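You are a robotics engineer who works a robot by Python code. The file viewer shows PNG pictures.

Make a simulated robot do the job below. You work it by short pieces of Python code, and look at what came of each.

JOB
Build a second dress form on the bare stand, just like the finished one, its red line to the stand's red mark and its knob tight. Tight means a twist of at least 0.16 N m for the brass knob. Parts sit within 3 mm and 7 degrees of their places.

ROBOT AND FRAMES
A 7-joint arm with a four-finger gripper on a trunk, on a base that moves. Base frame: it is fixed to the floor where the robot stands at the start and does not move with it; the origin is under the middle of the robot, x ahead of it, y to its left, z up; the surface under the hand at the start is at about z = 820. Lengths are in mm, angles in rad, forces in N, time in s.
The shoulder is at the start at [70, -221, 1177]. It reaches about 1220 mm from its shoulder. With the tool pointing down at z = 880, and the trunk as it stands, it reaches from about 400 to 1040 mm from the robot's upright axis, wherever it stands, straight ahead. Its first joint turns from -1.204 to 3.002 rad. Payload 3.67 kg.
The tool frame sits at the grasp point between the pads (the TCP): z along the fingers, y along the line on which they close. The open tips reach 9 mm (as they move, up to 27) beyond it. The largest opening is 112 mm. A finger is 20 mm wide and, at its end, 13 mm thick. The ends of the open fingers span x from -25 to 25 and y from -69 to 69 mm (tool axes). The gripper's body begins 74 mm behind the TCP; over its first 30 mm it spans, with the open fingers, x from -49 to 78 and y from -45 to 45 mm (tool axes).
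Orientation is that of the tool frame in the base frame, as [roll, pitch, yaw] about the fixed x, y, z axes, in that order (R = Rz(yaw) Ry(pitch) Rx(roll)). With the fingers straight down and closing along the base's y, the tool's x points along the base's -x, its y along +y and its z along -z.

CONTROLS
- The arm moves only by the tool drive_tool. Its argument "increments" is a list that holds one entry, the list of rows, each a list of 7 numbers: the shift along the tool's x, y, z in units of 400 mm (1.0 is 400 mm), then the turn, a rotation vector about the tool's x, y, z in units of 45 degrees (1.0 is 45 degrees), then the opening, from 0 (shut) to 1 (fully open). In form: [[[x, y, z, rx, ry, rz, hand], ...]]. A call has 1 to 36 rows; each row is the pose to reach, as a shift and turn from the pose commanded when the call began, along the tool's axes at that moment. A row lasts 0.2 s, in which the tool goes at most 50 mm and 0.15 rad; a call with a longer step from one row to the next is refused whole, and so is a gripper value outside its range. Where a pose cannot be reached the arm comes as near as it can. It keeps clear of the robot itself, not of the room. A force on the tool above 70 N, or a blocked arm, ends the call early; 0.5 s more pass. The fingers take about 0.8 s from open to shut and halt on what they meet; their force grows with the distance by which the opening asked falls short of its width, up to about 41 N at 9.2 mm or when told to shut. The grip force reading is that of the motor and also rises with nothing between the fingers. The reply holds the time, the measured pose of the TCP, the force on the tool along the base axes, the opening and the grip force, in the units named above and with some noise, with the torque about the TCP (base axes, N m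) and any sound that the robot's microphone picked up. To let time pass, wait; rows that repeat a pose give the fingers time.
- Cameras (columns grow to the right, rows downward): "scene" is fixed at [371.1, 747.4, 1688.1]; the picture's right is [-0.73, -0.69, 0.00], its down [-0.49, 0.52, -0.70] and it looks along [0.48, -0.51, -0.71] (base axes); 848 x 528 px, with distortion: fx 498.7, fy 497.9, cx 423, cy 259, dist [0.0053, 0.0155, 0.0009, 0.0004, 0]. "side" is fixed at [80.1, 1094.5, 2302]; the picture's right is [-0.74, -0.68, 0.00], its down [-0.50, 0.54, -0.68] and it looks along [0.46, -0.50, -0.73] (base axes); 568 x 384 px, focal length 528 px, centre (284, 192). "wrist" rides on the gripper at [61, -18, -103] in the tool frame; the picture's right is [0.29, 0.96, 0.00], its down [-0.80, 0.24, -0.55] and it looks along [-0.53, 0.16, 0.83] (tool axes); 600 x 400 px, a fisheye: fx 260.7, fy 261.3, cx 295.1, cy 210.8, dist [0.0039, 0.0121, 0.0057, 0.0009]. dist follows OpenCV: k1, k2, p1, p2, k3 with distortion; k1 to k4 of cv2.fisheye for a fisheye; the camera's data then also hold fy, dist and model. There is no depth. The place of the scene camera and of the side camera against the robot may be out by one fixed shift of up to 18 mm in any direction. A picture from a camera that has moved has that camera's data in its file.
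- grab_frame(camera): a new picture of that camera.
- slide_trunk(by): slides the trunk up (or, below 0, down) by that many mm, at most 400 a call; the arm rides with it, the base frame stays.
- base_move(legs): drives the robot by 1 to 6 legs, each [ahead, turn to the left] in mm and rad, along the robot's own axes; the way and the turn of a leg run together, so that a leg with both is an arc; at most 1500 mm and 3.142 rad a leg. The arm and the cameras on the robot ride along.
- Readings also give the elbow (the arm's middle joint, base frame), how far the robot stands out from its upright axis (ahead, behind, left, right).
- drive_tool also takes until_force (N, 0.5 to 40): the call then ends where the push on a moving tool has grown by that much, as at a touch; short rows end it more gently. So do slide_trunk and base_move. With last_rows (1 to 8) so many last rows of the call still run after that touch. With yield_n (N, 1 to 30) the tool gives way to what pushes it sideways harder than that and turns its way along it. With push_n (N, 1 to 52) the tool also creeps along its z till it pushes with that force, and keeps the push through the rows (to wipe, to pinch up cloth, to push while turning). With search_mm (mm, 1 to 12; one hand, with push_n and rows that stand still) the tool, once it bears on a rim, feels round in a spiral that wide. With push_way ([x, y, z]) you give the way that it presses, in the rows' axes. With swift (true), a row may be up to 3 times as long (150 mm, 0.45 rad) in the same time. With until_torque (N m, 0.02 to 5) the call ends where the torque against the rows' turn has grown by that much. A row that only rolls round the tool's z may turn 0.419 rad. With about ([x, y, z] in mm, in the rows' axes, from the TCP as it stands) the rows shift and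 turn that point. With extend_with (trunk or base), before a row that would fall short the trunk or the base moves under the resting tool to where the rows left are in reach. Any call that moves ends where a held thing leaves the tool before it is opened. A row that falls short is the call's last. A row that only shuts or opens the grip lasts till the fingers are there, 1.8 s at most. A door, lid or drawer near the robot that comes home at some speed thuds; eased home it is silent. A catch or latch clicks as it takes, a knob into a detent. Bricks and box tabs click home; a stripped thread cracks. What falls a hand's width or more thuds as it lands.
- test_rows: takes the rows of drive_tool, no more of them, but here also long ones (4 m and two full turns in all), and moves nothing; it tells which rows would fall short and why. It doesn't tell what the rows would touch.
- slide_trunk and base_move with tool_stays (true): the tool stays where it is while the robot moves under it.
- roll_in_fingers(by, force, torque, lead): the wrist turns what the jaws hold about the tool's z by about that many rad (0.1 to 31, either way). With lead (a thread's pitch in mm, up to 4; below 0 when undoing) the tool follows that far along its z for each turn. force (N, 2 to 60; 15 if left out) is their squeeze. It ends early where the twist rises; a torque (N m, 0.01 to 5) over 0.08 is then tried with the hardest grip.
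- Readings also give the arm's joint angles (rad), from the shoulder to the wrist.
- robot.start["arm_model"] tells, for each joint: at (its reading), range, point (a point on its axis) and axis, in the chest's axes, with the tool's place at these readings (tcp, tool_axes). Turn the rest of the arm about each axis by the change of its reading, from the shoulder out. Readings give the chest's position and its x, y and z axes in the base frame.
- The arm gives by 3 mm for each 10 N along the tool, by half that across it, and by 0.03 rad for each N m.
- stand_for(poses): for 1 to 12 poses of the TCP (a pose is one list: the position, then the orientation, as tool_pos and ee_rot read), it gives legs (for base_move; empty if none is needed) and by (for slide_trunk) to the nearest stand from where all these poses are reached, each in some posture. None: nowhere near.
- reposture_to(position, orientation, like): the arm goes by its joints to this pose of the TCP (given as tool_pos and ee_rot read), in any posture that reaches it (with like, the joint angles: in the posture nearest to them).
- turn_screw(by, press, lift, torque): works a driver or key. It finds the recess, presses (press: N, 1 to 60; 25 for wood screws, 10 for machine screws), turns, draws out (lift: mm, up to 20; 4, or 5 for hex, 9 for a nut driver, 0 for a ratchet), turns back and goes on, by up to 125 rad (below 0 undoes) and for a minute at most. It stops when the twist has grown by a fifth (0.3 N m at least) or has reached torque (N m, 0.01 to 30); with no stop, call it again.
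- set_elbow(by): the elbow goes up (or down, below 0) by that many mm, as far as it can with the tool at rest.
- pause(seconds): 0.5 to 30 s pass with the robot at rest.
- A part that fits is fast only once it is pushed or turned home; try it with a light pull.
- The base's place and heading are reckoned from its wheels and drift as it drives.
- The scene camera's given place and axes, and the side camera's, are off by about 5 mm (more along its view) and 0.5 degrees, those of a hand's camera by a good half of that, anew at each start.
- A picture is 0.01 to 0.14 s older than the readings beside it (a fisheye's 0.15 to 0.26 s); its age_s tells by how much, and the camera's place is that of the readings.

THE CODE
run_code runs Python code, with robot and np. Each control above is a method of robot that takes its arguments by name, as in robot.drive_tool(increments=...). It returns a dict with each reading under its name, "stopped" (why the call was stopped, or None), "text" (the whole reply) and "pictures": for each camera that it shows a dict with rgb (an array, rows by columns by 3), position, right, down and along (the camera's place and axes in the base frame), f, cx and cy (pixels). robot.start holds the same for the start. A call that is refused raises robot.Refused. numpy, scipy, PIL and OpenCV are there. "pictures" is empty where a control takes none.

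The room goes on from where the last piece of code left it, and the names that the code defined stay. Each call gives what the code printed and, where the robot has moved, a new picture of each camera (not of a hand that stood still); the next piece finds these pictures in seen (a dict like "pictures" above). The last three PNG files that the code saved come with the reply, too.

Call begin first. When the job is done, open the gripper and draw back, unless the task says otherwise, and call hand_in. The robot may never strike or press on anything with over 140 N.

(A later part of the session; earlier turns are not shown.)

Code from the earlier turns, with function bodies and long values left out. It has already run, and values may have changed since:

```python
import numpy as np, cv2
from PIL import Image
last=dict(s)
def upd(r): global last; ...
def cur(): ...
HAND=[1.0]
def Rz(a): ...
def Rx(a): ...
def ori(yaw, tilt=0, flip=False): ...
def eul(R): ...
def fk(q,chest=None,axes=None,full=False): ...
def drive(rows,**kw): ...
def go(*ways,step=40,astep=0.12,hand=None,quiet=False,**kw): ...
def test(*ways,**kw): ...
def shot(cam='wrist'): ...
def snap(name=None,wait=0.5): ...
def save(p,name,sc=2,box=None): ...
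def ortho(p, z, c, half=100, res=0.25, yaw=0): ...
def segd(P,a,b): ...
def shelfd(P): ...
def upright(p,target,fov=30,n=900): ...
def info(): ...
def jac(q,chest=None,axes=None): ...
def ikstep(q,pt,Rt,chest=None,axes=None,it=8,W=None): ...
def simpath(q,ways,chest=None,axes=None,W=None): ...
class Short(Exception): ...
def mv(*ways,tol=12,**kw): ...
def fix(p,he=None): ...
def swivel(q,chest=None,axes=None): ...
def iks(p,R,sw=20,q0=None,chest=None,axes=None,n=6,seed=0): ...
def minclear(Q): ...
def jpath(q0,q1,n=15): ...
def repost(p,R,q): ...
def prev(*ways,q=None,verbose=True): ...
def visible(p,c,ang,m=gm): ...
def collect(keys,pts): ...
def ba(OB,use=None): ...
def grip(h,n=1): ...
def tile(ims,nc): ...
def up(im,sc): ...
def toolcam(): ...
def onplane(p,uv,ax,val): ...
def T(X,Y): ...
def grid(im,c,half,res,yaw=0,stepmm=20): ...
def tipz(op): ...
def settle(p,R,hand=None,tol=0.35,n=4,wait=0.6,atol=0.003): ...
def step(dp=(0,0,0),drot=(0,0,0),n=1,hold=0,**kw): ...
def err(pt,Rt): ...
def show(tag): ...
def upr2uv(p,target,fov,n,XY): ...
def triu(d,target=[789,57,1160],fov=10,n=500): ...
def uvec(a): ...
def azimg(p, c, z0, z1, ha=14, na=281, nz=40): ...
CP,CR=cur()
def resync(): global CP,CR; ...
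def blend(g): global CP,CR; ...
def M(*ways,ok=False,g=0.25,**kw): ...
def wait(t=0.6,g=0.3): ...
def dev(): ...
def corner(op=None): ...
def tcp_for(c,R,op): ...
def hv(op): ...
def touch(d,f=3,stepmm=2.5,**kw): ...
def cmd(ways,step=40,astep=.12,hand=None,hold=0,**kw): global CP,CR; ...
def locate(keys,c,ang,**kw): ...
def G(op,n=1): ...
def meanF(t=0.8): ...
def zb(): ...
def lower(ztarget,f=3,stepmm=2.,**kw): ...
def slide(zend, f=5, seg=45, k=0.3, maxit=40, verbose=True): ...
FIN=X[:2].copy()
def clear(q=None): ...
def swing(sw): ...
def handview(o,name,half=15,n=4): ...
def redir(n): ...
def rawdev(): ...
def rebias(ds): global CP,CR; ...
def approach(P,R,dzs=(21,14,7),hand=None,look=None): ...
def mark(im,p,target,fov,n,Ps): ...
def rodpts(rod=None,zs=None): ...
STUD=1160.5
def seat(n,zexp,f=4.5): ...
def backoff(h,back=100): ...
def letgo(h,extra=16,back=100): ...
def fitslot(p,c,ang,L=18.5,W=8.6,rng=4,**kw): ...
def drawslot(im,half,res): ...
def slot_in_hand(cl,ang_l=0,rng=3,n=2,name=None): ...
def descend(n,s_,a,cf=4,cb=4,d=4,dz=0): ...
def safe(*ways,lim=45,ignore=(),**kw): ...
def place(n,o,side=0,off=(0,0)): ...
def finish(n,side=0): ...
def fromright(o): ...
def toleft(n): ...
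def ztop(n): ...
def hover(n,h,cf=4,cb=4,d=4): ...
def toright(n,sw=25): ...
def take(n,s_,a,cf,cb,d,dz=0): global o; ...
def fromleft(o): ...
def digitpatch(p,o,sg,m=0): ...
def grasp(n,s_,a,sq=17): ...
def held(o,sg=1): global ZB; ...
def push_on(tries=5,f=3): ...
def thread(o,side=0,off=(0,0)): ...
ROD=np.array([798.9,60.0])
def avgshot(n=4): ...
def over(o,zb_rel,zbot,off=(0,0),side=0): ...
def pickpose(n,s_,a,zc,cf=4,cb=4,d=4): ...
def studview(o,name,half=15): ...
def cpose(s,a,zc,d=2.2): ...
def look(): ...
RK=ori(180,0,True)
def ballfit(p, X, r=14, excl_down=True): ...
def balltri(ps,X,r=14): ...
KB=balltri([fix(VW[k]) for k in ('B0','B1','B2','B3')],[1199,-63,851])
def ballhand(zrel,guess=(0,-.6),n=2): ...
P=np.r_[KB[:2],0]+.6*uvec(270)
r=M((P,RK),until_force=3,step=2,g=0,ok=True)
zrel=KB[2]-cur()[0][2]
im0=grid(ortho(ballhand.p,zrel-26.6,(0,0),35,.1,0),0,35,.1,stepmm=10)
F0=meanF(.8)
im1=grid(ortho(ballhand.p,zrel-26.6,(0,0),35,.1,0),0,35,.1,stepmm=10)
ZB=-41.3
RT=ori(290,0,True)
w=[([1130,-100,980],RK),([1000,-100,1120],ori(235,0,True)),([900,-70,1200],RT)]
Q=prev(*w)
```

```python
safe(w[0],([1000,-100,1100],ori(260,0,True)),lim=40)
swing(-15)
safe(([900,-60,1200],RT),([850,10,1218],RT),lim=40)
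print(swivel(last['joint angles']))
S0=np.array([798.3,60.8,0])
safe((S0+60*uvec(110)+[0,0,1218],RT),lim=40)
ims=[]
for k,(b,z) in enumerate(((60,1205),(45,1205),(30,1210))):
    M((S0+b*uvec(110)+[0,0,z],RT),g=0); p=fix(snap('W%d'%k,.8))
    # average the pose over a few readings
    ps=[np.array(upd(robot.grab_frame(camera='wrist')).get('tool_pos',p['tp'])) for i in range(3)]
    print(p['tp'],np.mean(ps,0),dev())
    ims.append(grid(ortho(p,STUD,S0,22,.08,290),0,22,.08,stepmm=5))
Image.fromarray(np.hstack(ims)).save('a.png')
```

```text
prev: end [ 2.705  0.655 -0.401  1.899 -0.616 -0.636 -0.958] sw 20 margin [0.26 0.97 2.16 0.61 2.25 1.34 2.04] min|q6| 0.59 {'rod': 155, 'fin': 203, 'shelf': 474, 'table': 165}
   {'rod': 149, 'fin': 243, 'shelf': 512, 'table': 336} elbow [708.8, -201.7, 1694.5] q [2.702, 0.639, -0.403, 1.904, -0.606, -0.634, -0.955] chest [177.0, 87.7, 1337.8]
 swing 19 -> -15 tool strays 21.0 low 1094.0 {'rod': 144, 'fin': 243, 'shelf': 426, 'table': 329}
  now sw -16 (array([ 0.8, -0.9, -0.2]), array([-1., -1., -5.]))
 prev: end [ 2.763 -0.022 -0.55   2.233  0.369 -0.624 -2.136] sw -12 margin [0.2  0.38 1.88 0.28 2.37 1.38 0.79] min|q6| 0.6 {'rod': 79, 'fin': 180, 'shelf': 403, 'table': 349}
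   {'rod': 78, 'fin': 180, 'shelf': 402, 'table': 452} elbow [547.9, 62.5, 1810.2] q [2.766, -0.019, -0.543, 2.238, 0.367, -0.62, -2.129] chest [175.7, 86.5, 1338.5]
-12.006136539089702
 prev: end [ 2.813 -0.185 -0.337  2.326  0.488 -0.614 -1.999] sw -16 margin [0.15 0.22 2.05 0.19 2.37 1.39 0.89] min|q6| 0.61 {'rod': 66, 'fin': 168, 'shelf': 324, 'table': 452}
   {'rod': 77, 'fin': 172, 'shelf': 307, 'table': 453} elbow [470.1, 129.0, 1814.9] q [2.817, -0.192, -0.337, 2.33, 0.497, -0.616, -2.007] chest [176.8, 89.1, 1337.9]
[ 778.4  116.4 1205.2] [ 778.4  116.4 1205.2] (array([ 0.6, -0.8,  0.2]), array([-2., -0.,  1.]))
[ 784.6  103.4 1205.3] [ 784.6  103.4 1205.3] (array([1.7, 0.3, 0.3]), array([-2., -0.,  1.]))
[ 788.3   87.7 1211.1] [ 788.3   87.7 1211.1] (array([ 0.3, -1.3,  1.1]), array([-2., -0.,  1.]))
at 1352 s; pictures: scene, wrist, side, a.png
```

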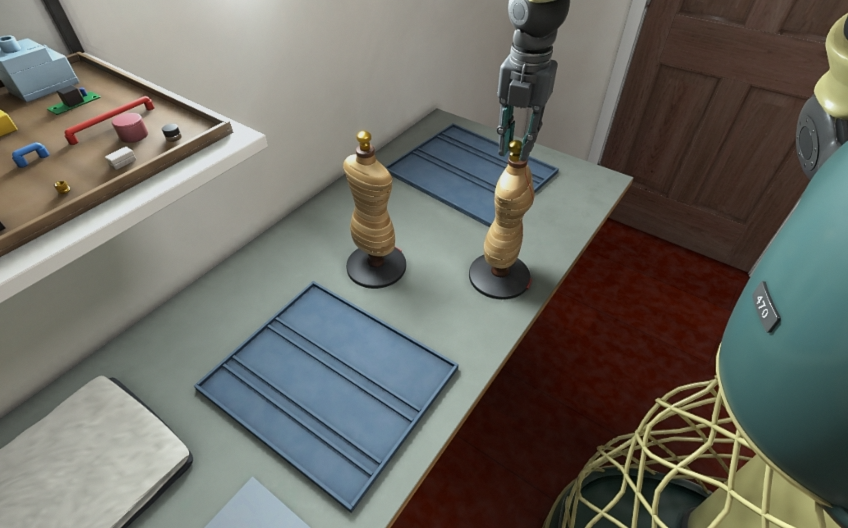

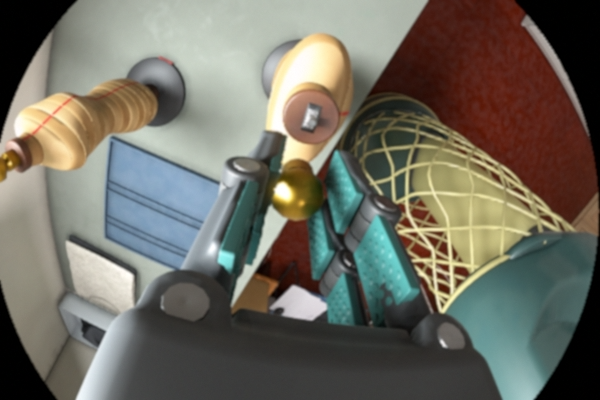

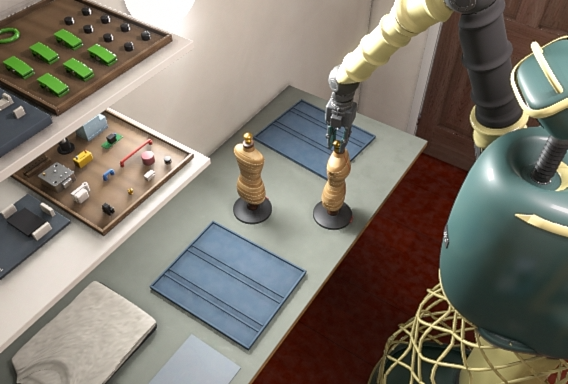

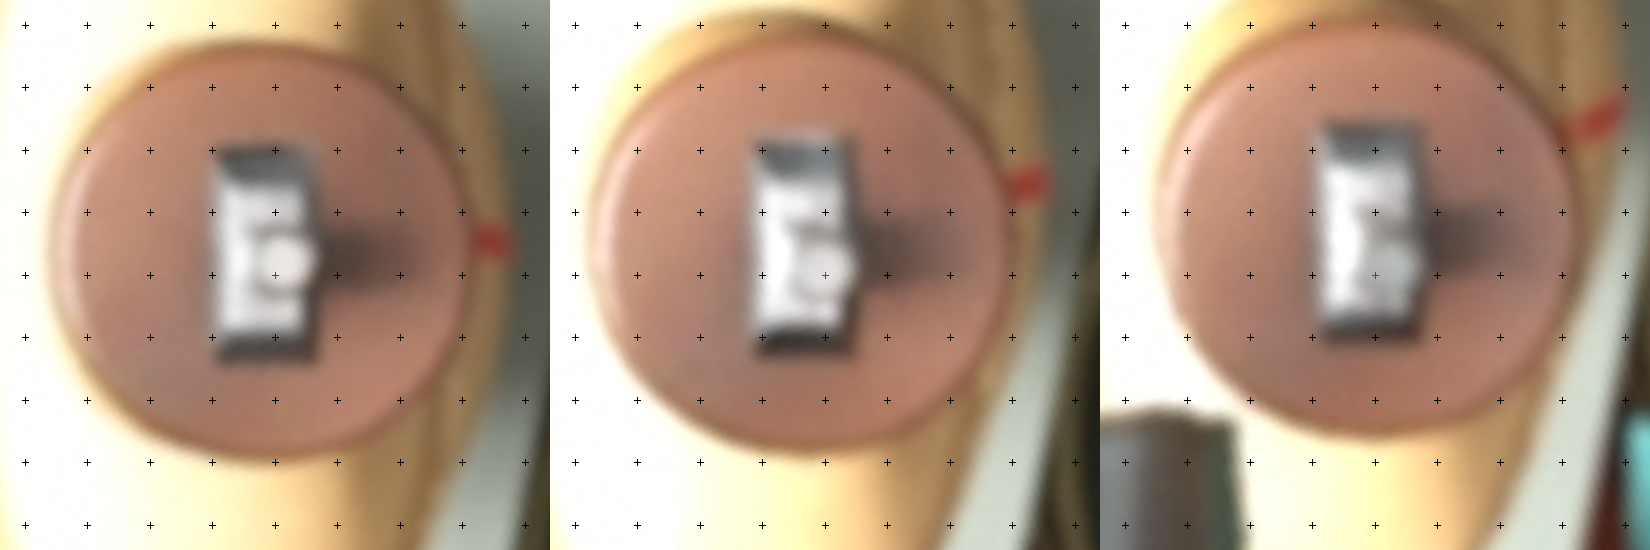

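```python
S1=np.array([798.6,59.9,0])
P=S1+[0,0,STUD+4-ZB]
approach(P,RT,(12,8,4,0)); M((P,RT),g=0); wait(.6,0); print(cur()[0],dev())
r=lower(STUD-9,3,1.); F=meanF(.6); print(r['text']); print(F,cur()[0],CP)
p=fix(snap('k0',0))
Image.fromarray(np.hstack([upright(p,[*ROD,1160],14,700),grid(ortho(p,1149,S1,28,.08,290),0,28,.08,stepmm=5)])).save('a.png')
sc=shot('scene'); Image.fromarray(np.hstack([upright(sc,[*ROD,1165],4,600),upright(sc,[*FIN,1165],4,600)])).save('b.png')
```

```text
bias [ 0.2 -0.9 -0.8] spread [0.9 0.4 0.8]
[ 799.4   58.2 1206.5] (array([ 0.8, -1.7,  0.7]), array([-2., -0.,  1.]))
  lower: zbot 1154.6 stop F [-1.5, 0.2, -1.5] M [0.02, -0.03, -0.02] [-0.2 -0.4  0. ]
t: 1360.2
tool_pos: [798.4, 59.5, 1195.9]
ee_rot: [3.141, 0.0, -1.221]
wrist_force: [-1.5, 0.2, -1.5]
moment: [0.02, -0.03, -0.02]
opening: 27.4
finger_force: 38.7
joint angles: [2.777, -0.084, -0.436, 2.335, 0.44, -0.546, -2.087]
elbow: [518.8, 90.9, 1810.5]
joints allow a turn about the tool's z of: [0.698, -2.094]
trunk travel left (down, up): [-786.0, 54.0]
robot x, y, heading: [178.8, 87.4, 0.605]
stands out: [567.0, 280.0, 300.0, 465.0]
chest position: [176.4, 87.8, 1337.6]
chest axes: [[0.8252, 0.5649, -0.0001], [-0.5649, 0.8252, 0.0003], [0.0003, -0.0002, 1.0]]
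stopped in row 11: the force on the tool changed by as much as was asked; the commanded pose now lies on the row's line, as far along as the tool got
[-1.72  0.7  -2.4 ] [ 798.4   59.5 1195.9] [ 798.6   59.9 1195.9]
at 1361 s; pictures: scene, wrist, side, a.png, b.png
```

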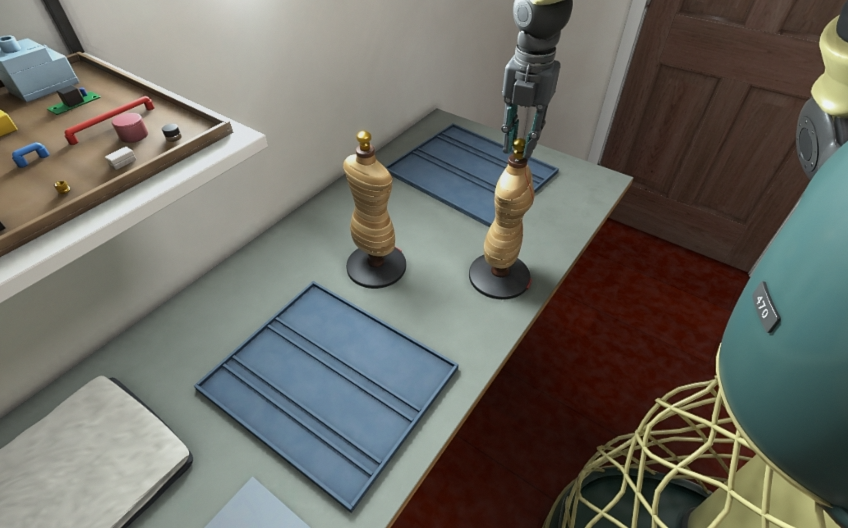

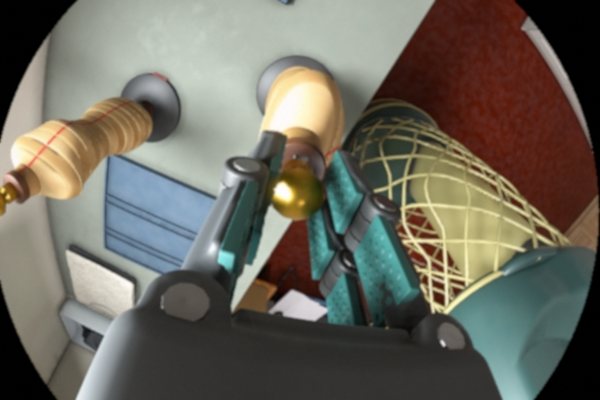

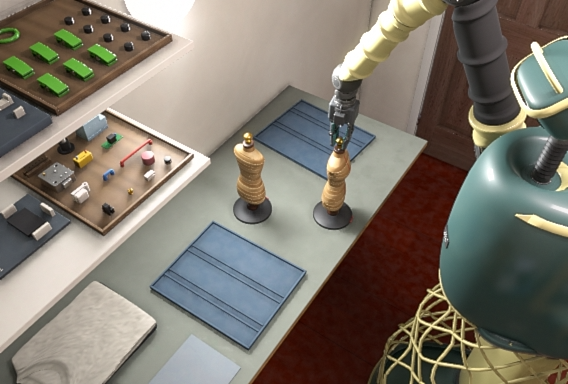

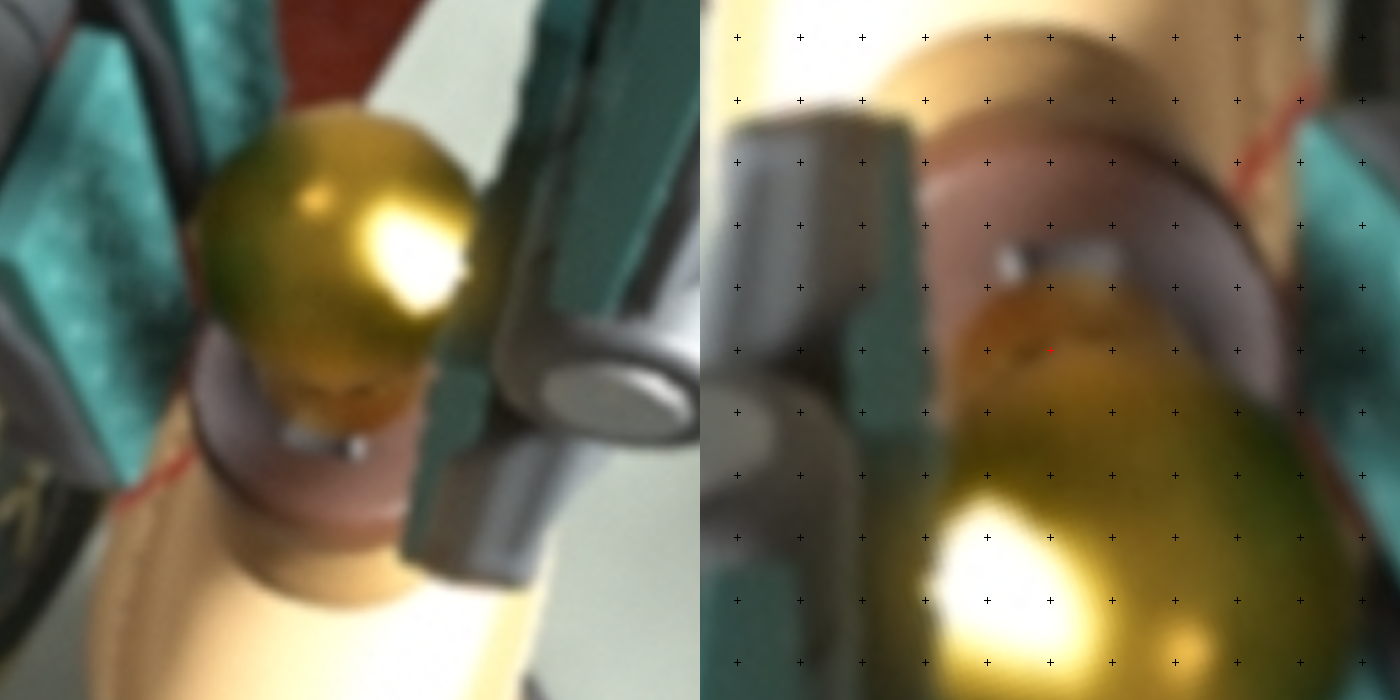

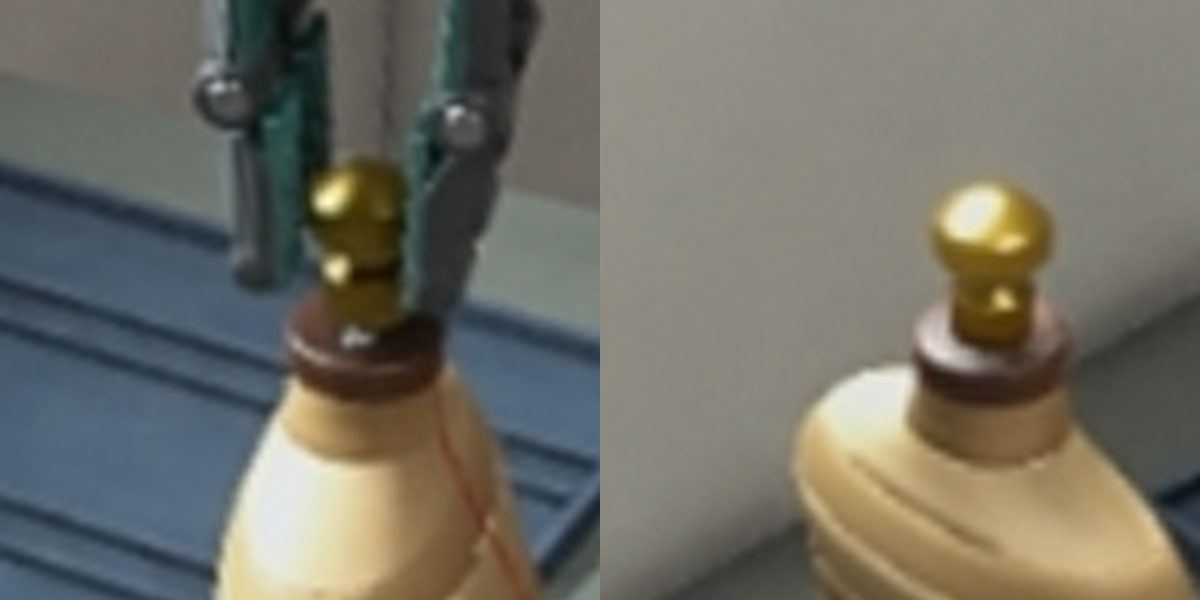

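```python
for ang in (0.6,1.5,3.0,4.5):
    n=int(np.ceil(ang/.3)); rows=[[0,0,0,0,0,ang*(i+1)/n/(np.pi/4),HAND[0]] for i in range(n)]
    t=robot.test_rows(increments=[rows]); print(ang,t['text'][:400].replace('\n',' | '))
```

```text
0.6 every row is in reach
1.5 every row is in reach
3.0 every row is in reach
4.5 every row is in reach
at 1361 s; pictures: scene, wrist, side
```

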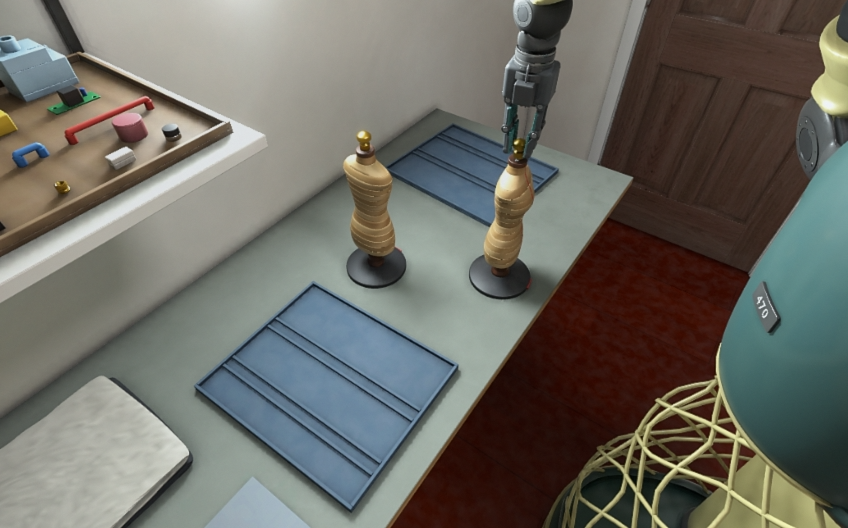

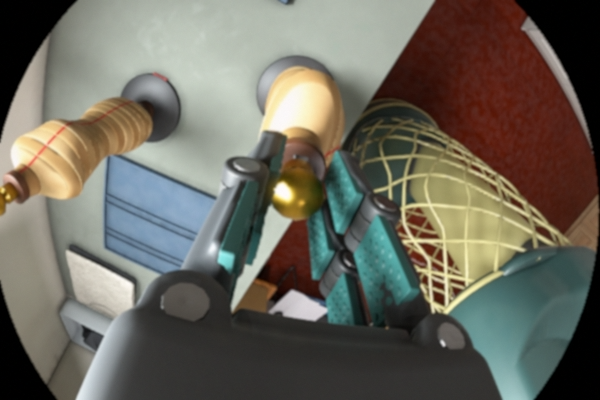

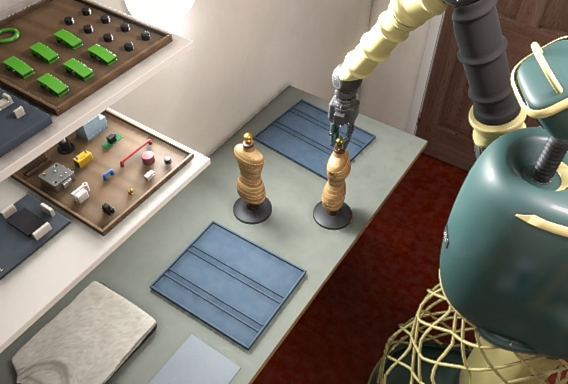

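```python
LOG=[]; TURN=[0.]
def heading():
    R=cur()[1]; return np.degrees(np.arctan2(R[1,0],R[0,0]))%360
def FM(n=4):
    F=meanF(.5); Ms=[np.array(last['moment'])]
    for i in range(n-1):
        r=robot.grab_frame(camera='side')
        if 'moment' in r: Ms.append(np.array(r['moment']))
    return F,np.mean(Ms,0),len(Ms)
def twist(deg,tq=.12,astep=.06,dz=0.):
    h0=heading()
    r=M((CP+[0,0,-dz],Rz(-deg)@CR),g=0,astep=astep,until_torque=tq,ok=True)
    F,Mm,n=FM(1); TURN[0]+=(h0-heading()+180)%360-180
    LOG.append((TURN[0],cur()[0],CP.copy(),F,Mm))
    print('turn %.0f'%TURN[0],'pos',cur()[0],'CP',CP.round(1),'F',F,'M',Mm,'q2 %.2f q7 %.2f'%(last['joint angles'][1],last['joint angles'][6]),r['stopped'] or '',[ (k,r[k]) for k in r if 'sound' in k or 'heard' in k])
    return r,F,Mm
def ease(F,fz=1.):
    d=np.r_[np.clip(F[:2]*.12,-.5,.5),np.clip((F[2]-fz)*.22,-.8,.8)]
    if np.linalg.norm(d)>.15: M((CP+d,CR),g=0)
F=meanF(.5); ease(F); F=meanF(.5); print(F); ease(F); print(FM(3))
for k in range(4):
    r,F,Mm=twist(20)
    if r['stopped'] or np.linalg.norm(F[:2])>6: break
    ease(F)
```

```text
[-1.57  0.61  0.4 ]
(array([2.76, 0.12, 0.87]), array([ 0.07, -0.02, -0.02]), 1)
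turn 20 pos [ 797.9   59.6 1196.6] CP [ 798.2   60.1 1195. ] F [ 1.35 -1.7   1.03] M [-0.05  0.02 -0.04] q2 -0.15 q7 -1.87  []
turn 40 pos [ 797.5   59.6 1196.5] CP [ 798.4   59.9 1195. ] F [-2.51 -0.78  0.66] M [-0.05 -0.02  0.  ] q2 -0.21 q7 -1.64  []
turn 60 pos [ 797.1   59.5 1197.2] CP [ 798.1   59.8 1195. ] F [-4.84  1.01  3.25] M [-0.01 -0.02  0.02] q2 -0.26 q7 -1.34  []
turn 80 pos [ 796.7   59.9 1197.1] CP [ 797.6   59.9 1195.5] F [-1.84  1.99  0.53] M [ 0.   -0.04  0.04] q2 -0.25 q7 -0.99  []
at 1373 s; pictures: scene, wrist, side
```

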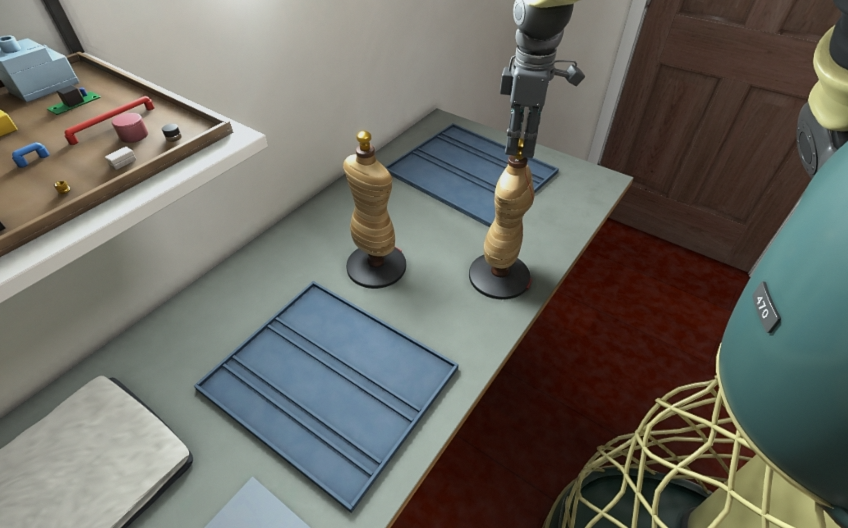

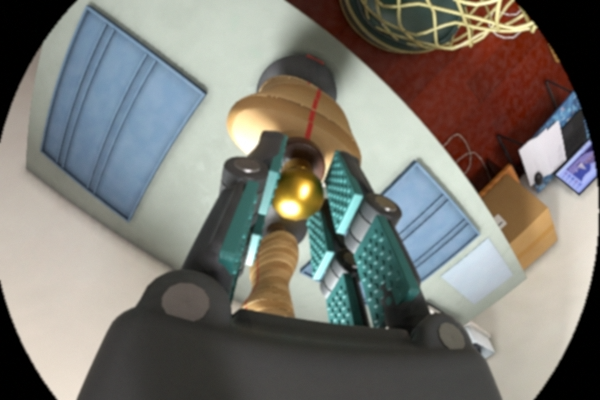

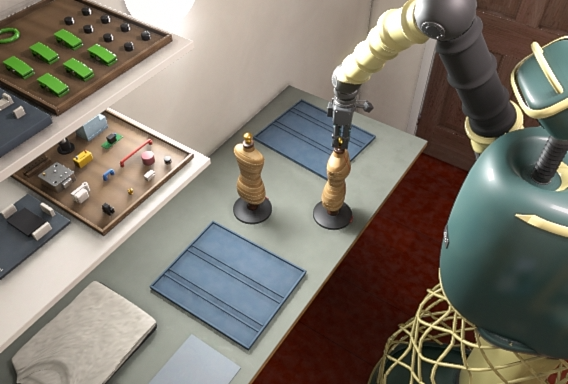

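```python
for k in range(8):
    r,F,Mm=twist(25,astep=.08)
    if r['stopped'] or np.linalg.norm(F[:2])>8 or last['joint angles'][6]>2.3: break
    ease(F,1.5)
sc=shot('scene'); Image.fromarray(np.hstack([upright(sc,[*ROD,1165],4,600),upright(sc,[*FIN,1165],4,600)])).save('b.png')
```

```text
turn 105 pos [ 797.    60.1 1197.7] CP [ 797.3   60.1 1195.4] F [-3.37  2.67  3.08] M [0.03 0.01 0.01] q2 -0.24 q7 -0.53  []
turn 130 pos [ 796.2   61.4 1196.8] CP [ 796.9   60.5 1195.7] F [-0.47  2.17  0.44] M [-0.02  0.   -0.03] q2 -0.25 q7 -0.11  []
turn 155 pos [ 796.5   61.9 1196.7] CP [ 796.9   60.7 1195.5] F [1.46 4.03 0.99] M [0.03 0.02 0.  ] q2 -0.25 q7 0.33  []
turn 180 pos [ 798.2   62.2 1197.3] CP [ 797.1   61.2 1195.4] F [2.82 4.45 0.33] M [ 0.07 -0.01 -0.01] q2 -0.24 q7 0.77  []
turn 205 pos [ 798.7   62.2 1197.2] CP [ 797.4   61.7 1195.1] F [1.99 3.56 0.4 ] M [ 0.05 -0.02  0.04] q2 -0.24 q7 1.21  []
turn 230 pos [ 798.9   61.9 1197.2] CP [ 797.6   62.1 1194.9] F [4.94 1.98 0.92] M [ 0.05 -0.07  0.01] q2 -0.25 q7 1.62  []
turn 255 pos [ 798.7   62.  1196.9] CP [ 798.1   62.4 1194.7] F [3.31 0.94 0.64] M [-0.01  0.03  0.01] q2 -0.24 q7 2.09  []
turn 280 pos [ 800.3   60.9 1196. ] CP [ 798.5   62.5 1194.6] F [ 3.19 -2.69  0.56] M [-0.05 -0.02  0.03] q2 -0.25 q7 2.50  []
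at 1392 s; pictures: scene, wrist, side, b.png
```

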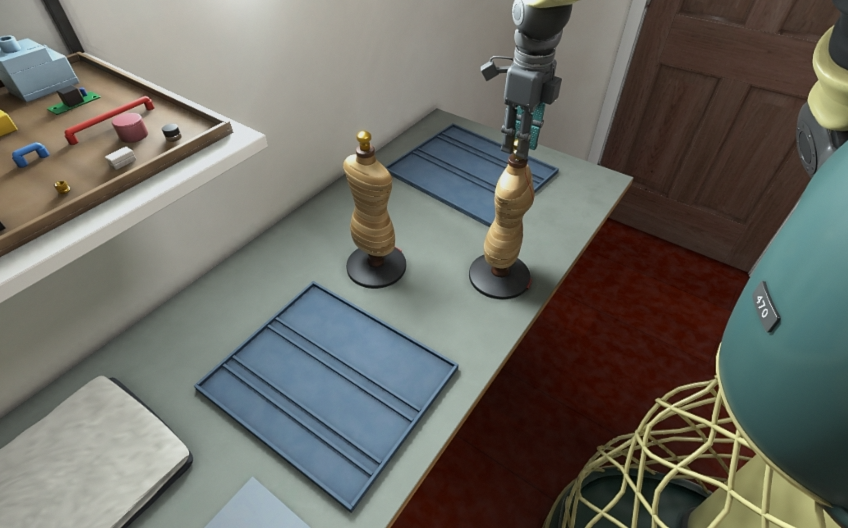

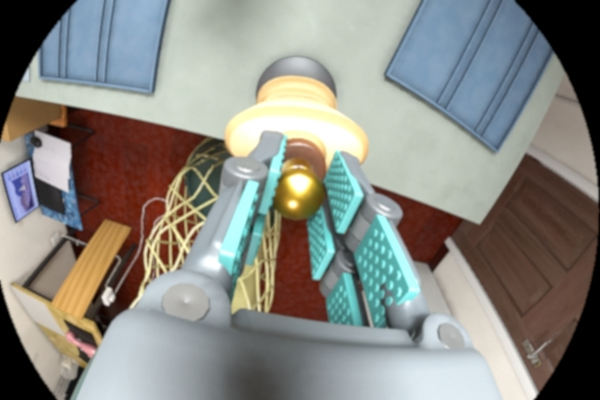

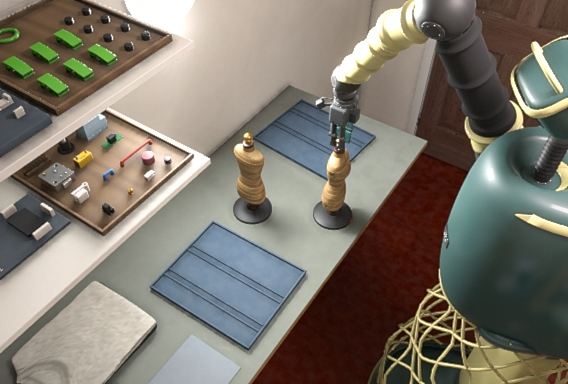

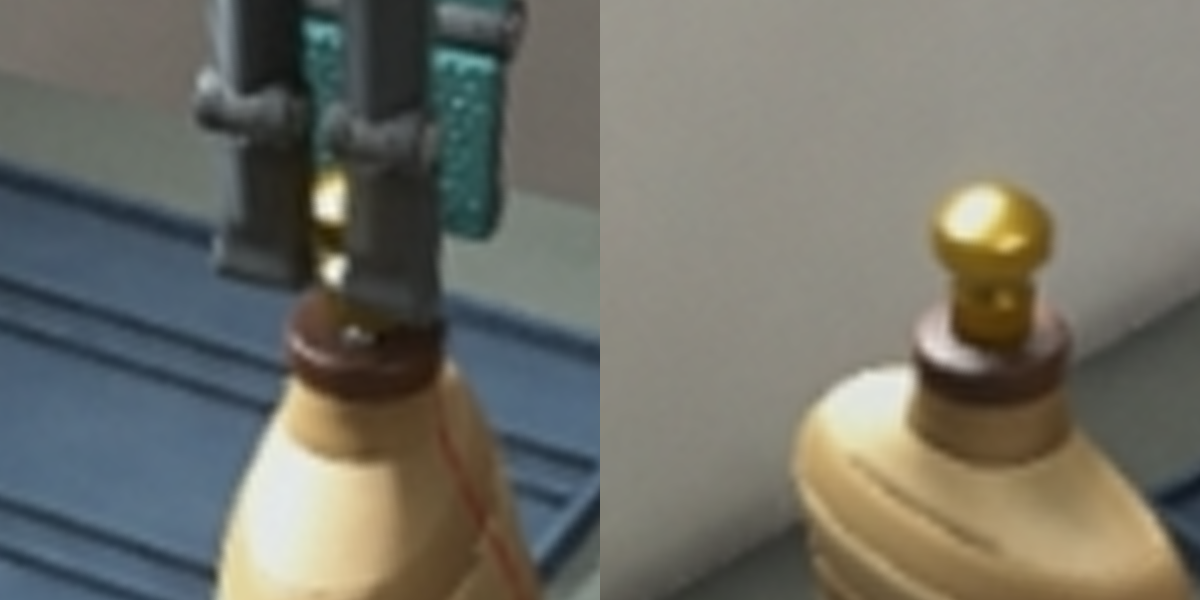

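```python
ease(F,0); F=meanF(.5); print(F,cur()[0])
C0=CP.copy()
r=touch((0,0,2.5),3,.5); F=meanF(.5); print('pull',r['stopped'],F,cur()[0],CP)
M((C0,CR),g=0); print(meanF(.5),cur()[0])
```

```text
[-0.38 -2.93  0.59] [ 800.4   60.9 1195.9]
pull stopped in row 5: the force on the tool changed by as much as was asked; the commanded pose now lies on the row's line, as far along as the tool got [-0.06 -0.77 -2.23] [ 800.4   60.8 1195.9] [ 798.916   62.156 1195.9  ]
[ 0.56 -1.07  0.24] [ 800.4   60.8 1195.9]
at 1396 s; pictures: scene, wrist, side
```

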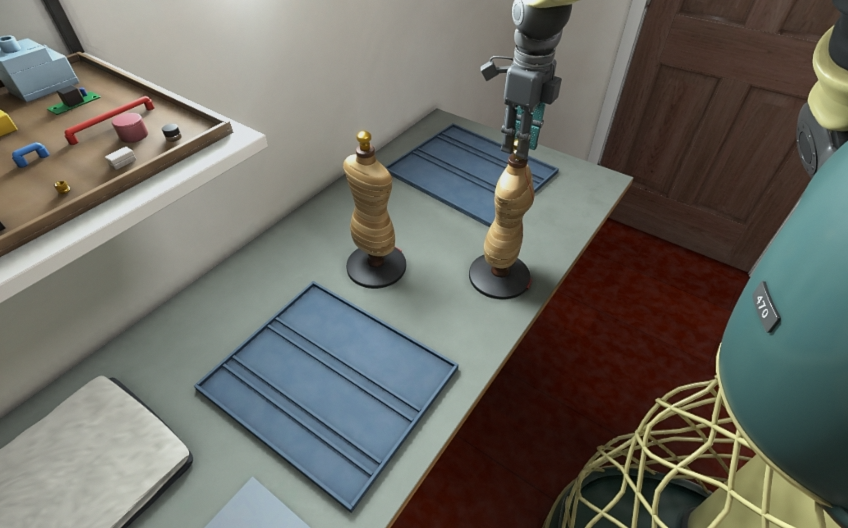

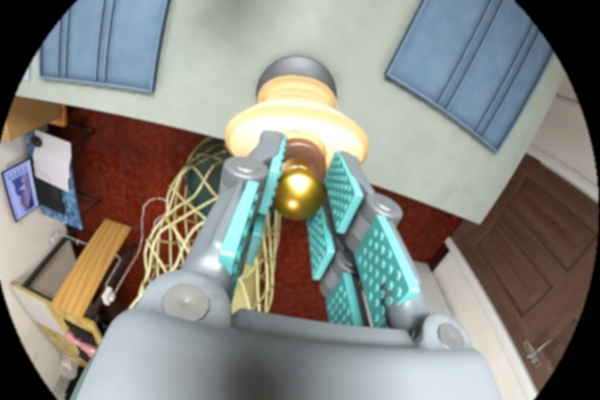

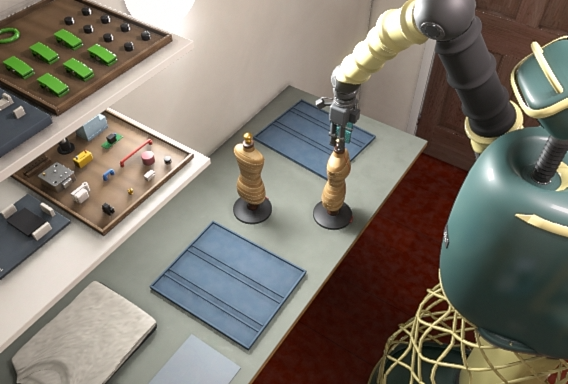

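```python
AX=np.array([798.4,60.7])
def unwind(z):
    G(46,1); wait(.5,0)
    while last['joint angles'][6]>-1.9:
        d=min(90,np.degrees(last['joint angles'][6]+2.1))
        M((CP,Rz(d)@CR),g=0,astep=.14)
    ds=[]
    R=ori(heading(),0,True)
    for k in range(2):
        M((np.r_[AX,z],R),g=0); wait(.6,0); d=rawdev(); print('   dev',dev())
        if np.abs(d[0]).max()<.5: break
        rebias([(d[0]*.8,d[1]*.8)])
    else:
        M((np.r_[AX,z],R),g=0); wait(.6,0)
    print('   at',cur()[0],'heading %.0f'%heading(),'q',last['joint angles'],'ball',ballhand(-14.7))
unwind(1196.)
Image.fromarray(grid(ortho(ballhand.p,-14.7,(0,0),35,.1,0),0,35,.1,stepmm=10)).save('a.png')
G(23.5,2); F=meanF(.5); print(last['opening'],last['finger_force'],F,cur()[0])
ease(F,.5)
```

```text
dev (array([-0.1, -1.1,  0.4]), array([ 2.,  2., -1.]))
   dev (array([0.1, 0. , 0. ]), array([ 2.,  2., -1.]))
   at [ 798.5   60.7 1196. ] heading 5 q [2.958, 0.569, -0.108, 2.337, -0.864, -0.728, -2.14] ball (array([  0.919,   0.331, -14.7  ]), np.float64(13.205389089424946), np.float64(0.22685822024444563), 17)
26.9 12.1 [-0.84 -3.2   1.51] [ 797.4   61.2 1196.8]
at 1413 s; pictures: scene, wrist, side, a.png
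```

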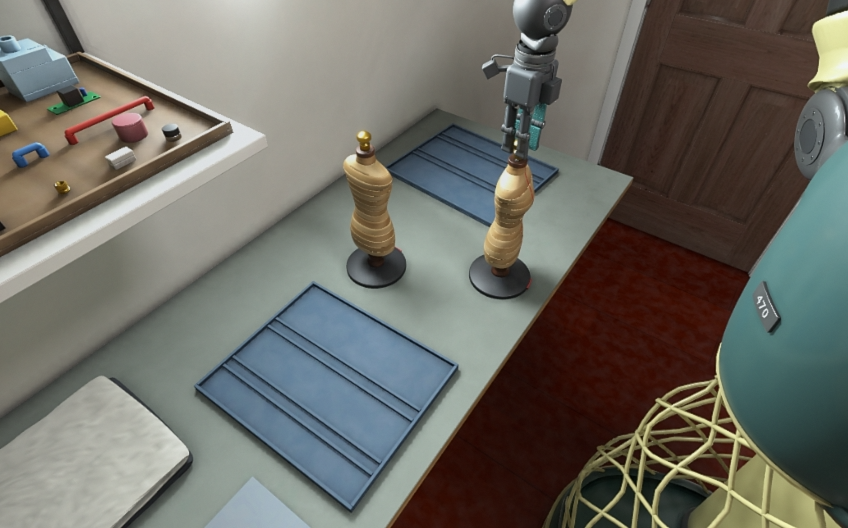

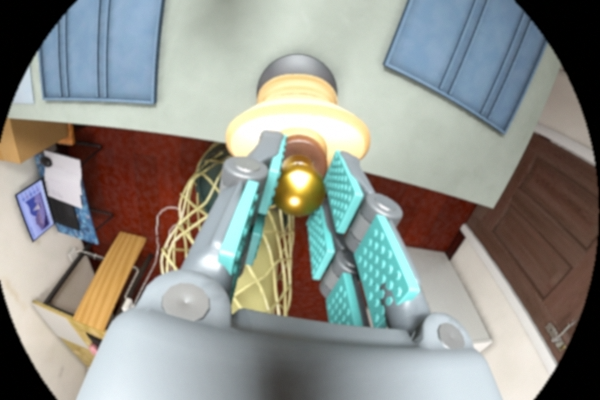

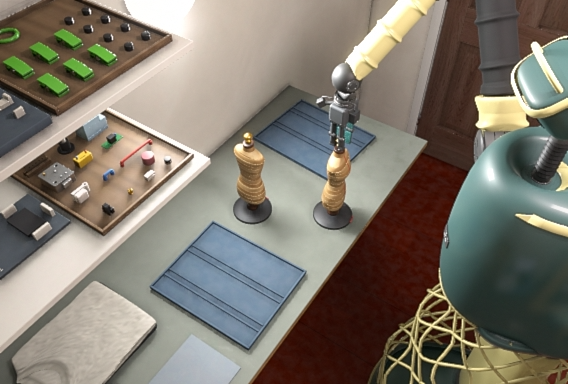

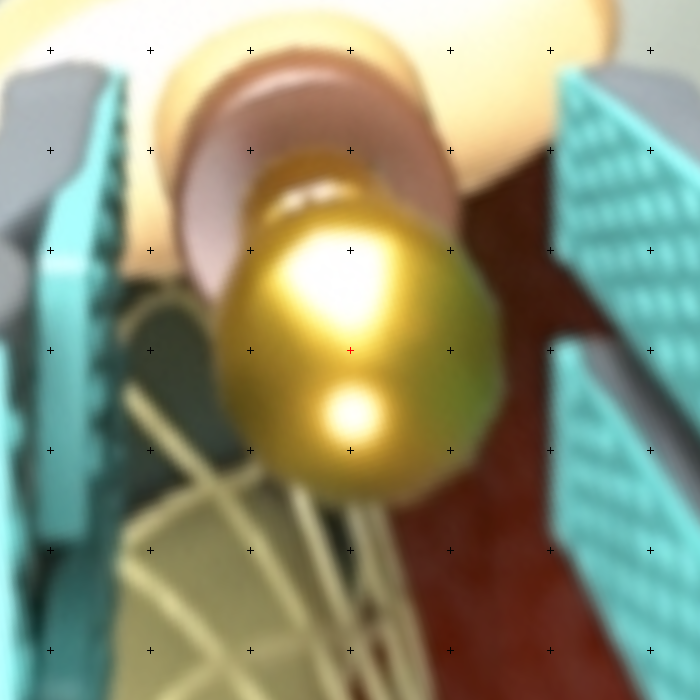

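```python
def twist(deg,tq=.1,astep=.06,dz=0.):
    h0=heading()
    r=M((CP+[0,0,-dz],CR@Rz(deg)),g=0,astep=astep,until_torque=tq,ok=True)
    F,Mm,n=FM(1); TURN[0]+=(h0-heading()+180)%360-180
    LOG.append((TURN[0],cur()[0],CP.copy(),F,Mm))
    print('turn %.0f'%TURN[0],'pos',cur()[0],'CP',CP.round(1),'F',F,'M',Mm,'ff',last['finger_force'],'q1 %.2f q2 %.2f q7 %.2f'%tuple(np.array(last['joint angles'])[[0,1,6]]),r['stopped'] or '',[ (k,r[k]) for k in r if 'sound' in k or 'heard' in k])
    return r,F,Mm
def stroke(step=30,astep=.07):
    while last['joint angles'][6]<2.25:
        r,F,Mm=twist(step,astep=astep,dz=1.5*step/360)
        if r['stopped']: print(r['text']); return False
        if np.linalg.norm(F[:2])>8 or abs(Mm[2])>.1: return False
        ease(F,.7)
    return True
print(stroke())
```

```text
turn 310 pos [ 797.4   61.3 1196.7] CP [ 798.3   60.3 1196.1] F [ 1.37 -1.24  1.16] M [-0.01  0.   -0.01] ff 11.8 q1 2.94 q2 0.44 q7 -1.77  []
turn 340 pos [ 797.7   61.5 1196.6] CP [ 798.5   60.2 1196.1] F [-1.83 -2.96  1.17] M [-0.02 -0.01  0.03] ff 12.0 q1 2.91 q2 0.33 q7 -1.43  []
turn 370 pos [ 797.8   61.5 1196.4] CP [ 798.2   59.8 1196.1] F [0.74 1.99 0.84] M [ 0.09 -0.01  0.01] ff 12.5 q1 2.89 q2 0.22 q7 -1.12  []
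turn 400 pos [ 797.9   60.2 1196.1] CP [ 798.3   60.1 1196. ] F [ 2.66 -0.58  3.52] M [ 0.04 -0.08  0.02] ff 11.7 q1 2.85 q2 0.11 q7 -0.83  []
turn 430 pos [ 798.1   60.  1196. ] CP [ 798.7   60.  1196.5] F [-1.6   0.96  0.12] M [ 0.    0.01 -0.03] ff 12.5 q1 2.82 q2 0.02 q7 -0.53  []
turn 460 pos [ 798.1   60.1 1196. ] CP [ 798.5   60.1 1196.2] F [-0.61 -4.29  0.13] M [-0.05 -0.01  0.04] ff 12.0 q1 2.78 q2 -0.08 q7 -0.22  []
turn 490 pos [ 798.1   59.8 1195.9] CP [ 798.4   59.6 1196. ] F [-2.09  0.25 -3.74] M [-0.03  0.04 -0.04] ff 11.5 q1 2.73 q2 -0.17 q7 0.11  []
turn 520 pos [ 797.9   59.7 1195.8] CP [ 798.1   59.6 1195. ] F [ 1.52 -1.44  1.21] M [-0.03 -0.04  0.01] ff 11.7 q1 2.69 q2 -0.25 q7 0.51  []
turn 550 pos [ 797.8   59.7 1195.7] CP [ 798.3   59.5 1195. ] F [ 0.74 -1.14  1.03] M [-0.07 -0.07 -0.04] ff 11.2 q1 2.69 q2 -0.24 q7 1.04  []
turn 580 pos [ 796.7   59.2 1196.1] CP [ 798.4   59.3 1195. ] F [0.71 2.43 0.81] M [ 0.02 -0.05 -0.02] ff 12.1 q1 2.69 q2 -0.24 q7 1.56  []
turn 610 pos [ 796.7   59.3 1196. ] CP [ 798.5   59.6 1194.9] F [-1.2   0.97  0.72] M [-0.01 -0.01 -0.02] ff 12.2 q1 2.69 q2 -0.24 q7 2.09  []
turn 640 pos [ 796.6   59.4 1196. ] CP [ 798.3   59.7 1194.7] F [-0.94  1.32  0.25] M [-0.01  0.   -0.04] ff 11.9 q1 2.68 q2 -0.26 q7 2.59  []
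True
at 1447 s; pictures: scene, wrist, side
```

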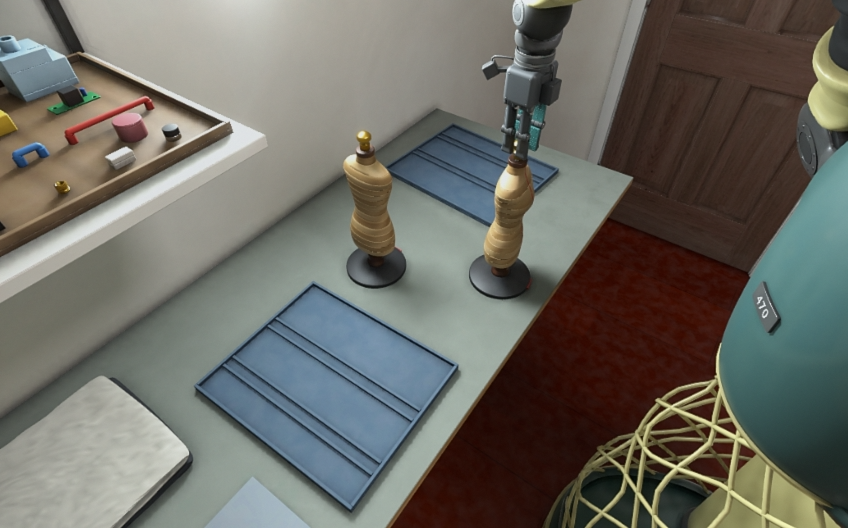

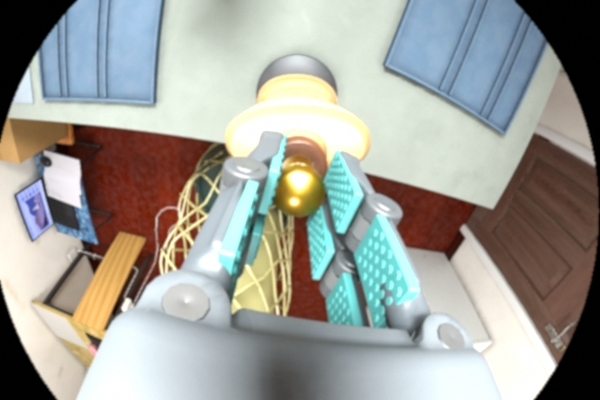

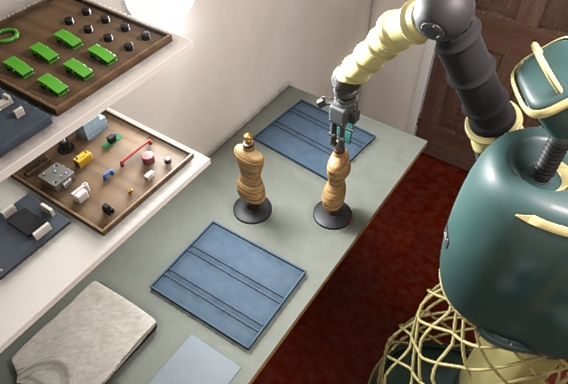

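```python
AX=np.array([798.0,60.4]); ZK=[1195.3]
def again(step=45):
    unwind(ZK[0])
    G(23.5,2); F=meanF(.5); print('  grip',last['opening'],last['finger_force'],F,cur()[0]); ease(F,.5)
    t0=TURN[0]; okk=stroke(step); ZK[0]-=1.05*(TURN[0]-t0)/360
    return okk
for k in range(2):
    okk=again()
    if not okk: break
print(okk,TURN,ZK)
```

```text
dev (array([ 1.4, -0.4,  1.2]), array([-1., -6., -2.]))
   dev (array([ 0.2,  0.1, -0.2]), array([3., 1., 2.]))
   at [ 798.2   60.5 1195.1] heading 4 q [2.96, 0.595, -0.099, 2.339, -0.897, -0.744, -2.107] ball (array([  1.319,  -2.775, -14.7  ]), np.float64(16.185922652779904), np.float64(0.3439330949366921), 17)
  grip 26.8 8.7 [0.38 0.43 0.78] [ 797.6   60.  1195.6]
turn 685 pos [ 797.8   61.9 1194.9] CP [ 798.    60.4 1195.1] F [ 3.62 -2.62  1.81] M [-0.02 -0.06  0.01] ff 9.2 q1 2.93 q2 0.41 q7 -1.56  []
turn 730 pos [ 798.3   61.7 1194.7] CP [ 798.4   60.1 1195.2] F [-0.91  1.5  -0.05] M [ 0.04 -0.01  0.04] ff 8.8 q1 2.89 q2 0.24 q7 -1.07  []
turn 776 pos [ 799.1   61.  1194.5] CP [ 798.3   60.3 1194.8] F [ 1.55 -1.27  1.05] M [-0.04 -0.04 -0.01] ff 8.9 q1 2.85 q2 0.10 q7 -0.61  []
turn 820 pos [ 799.1   61.  1194.3] CP [ 798.5   60.1 1194.7] F [ 1.86 -1.72  1.44] M [ 0.05 -0.05  0.01] ff 8.9 q1 2.78 q2 -0.05 q7 -0.17  []
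turn 865 pos [ 799.1   60.7 1194.2] CP [ 798.7   59.9 1194.7] F [-1.01  0.48  0.54] M [-0.02  0.01 -0.03] ff 8.4 q1 2.71 q2 -0.20 q7 0.32  []
turn 910 pos [ 799.1   60.8 1194.1] CP [ 798.7   59.9 1194.5] F [-1.24  0.51  0.39] M [ 0.04 -0.04 -0.03] ff 8.3 q1 2.68 q2 -0.25 q7 1.02  []
turn 955 pos [ 798.6   61.2 1195.3] CP [ 798.6   60.  1194.2] F [ 2.   -1.63  0.76] M [ 0.   -0.03 -0.04] ff 8.8 q1 2.68 q2 -0.25 q7 1.82  []
turn 1000 pos [ 798.8   61.1 1195.2] CP [ 798.8   59.8 1194.1] F [-0.98 -0.03  0.58] M [ 0.07  0.03 -0.01] ff 8.5 q1 2.68 q2 -0.25 q7 2.60  []
   dev (array([-1.5,  0.5,  0.5]), array([-4.,  4.,  0.]))
   dev (array([0. , 1.2, 0.7]), array([ 4., -4.,  1.]))
   at [ 798.7   59.6 1192.7] heading 4 q [2.958, 0.613, -0.089, 2.335, -0.915, -0.764, -2.089] ball (array([  2.388,  -2.178, -14.7  ]), np.float64(16.80916689230561), np.float64(0.5142797513790961), 15)
  grip 26.6 12.1 [0.07 2.62 0.52] [ 798.4   60.7 1194.4]
turn 1045 pos [ 798.4   60.9 1194.3] CP [ 798.    60.7 1194.1] F [0.46 3.18 0.48] M [0.03 0.   0.  ] ff 11.7 q1 2.93 q2 0.43 q7 -1.54  []
turn 1089 pos [ 798.6   60.9 1194.1] CP [ 798.1   61.1 1193.8] F [2.65 0.56 0.69] M [-0.03  0.01  0.02] ff 11.9 q1 2.89 q2 0.26 q7 -1.05  []
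turn 1135 pos [ 797.7   60.6 1192.6] CP [ 798.4   61.2 1193.6] F [-0.72  0.32  0.92] M [ 0.01 -0.01 -0.01] ff 11.0 q1 2.85 q2 0.11 q7 -0.58  []
turn 1180 pos [ 797.8   60.6 1192.5] CP [ 798.4   61.2 1193.5] F [ 1.07 -1.53 -0.22] M [-0.04 -0.05 -0.02] ff 12.1 q1 2.79 q2 -0.04 q7 -0.14  []
turn 1225 pos [ 797.7   60.4 1192.2] CP [ 798.5   61.  1193.1] F [ 1.4  -2.22  3.6 ] M [-0.02  0.   -0.01] ff 11.5 q1 2.72 q2 -0.18 q7 0.35  []
turn 1270 pos [ 797.6   60.3 1192.2] CP [ 798.7   60.7 1193.5] F [-1.05  0.44  0.69] M [0.03 0.02 0.02] ff 11.3 q1 2.68 q2 -0.24 q7 1.03  []
turn 1315 pos [ 798.1   59.6 1192.1] CP [ 798.7   60.7 1193.3] F [-1.28  0.99  0.72] M [0.   0.   0.02] ff 11.7 q1 2.68 q2 -0.25 q7 1.81  []
turn 1360 pos [ 798.1   59.8 1191.9] CP [ 798.5   60.8 1193.1] F [-3.25 -1.89  0.29] M [-0.02 -0.03  0.03] ff 11.3 q1 2.68 q2 -0.25 q7 2.60  []
True [np.float64(1359.7859086816848)] [np.float64(1193.2016711269023)]
at 1537 s; pictures: scene, wrist, side
```

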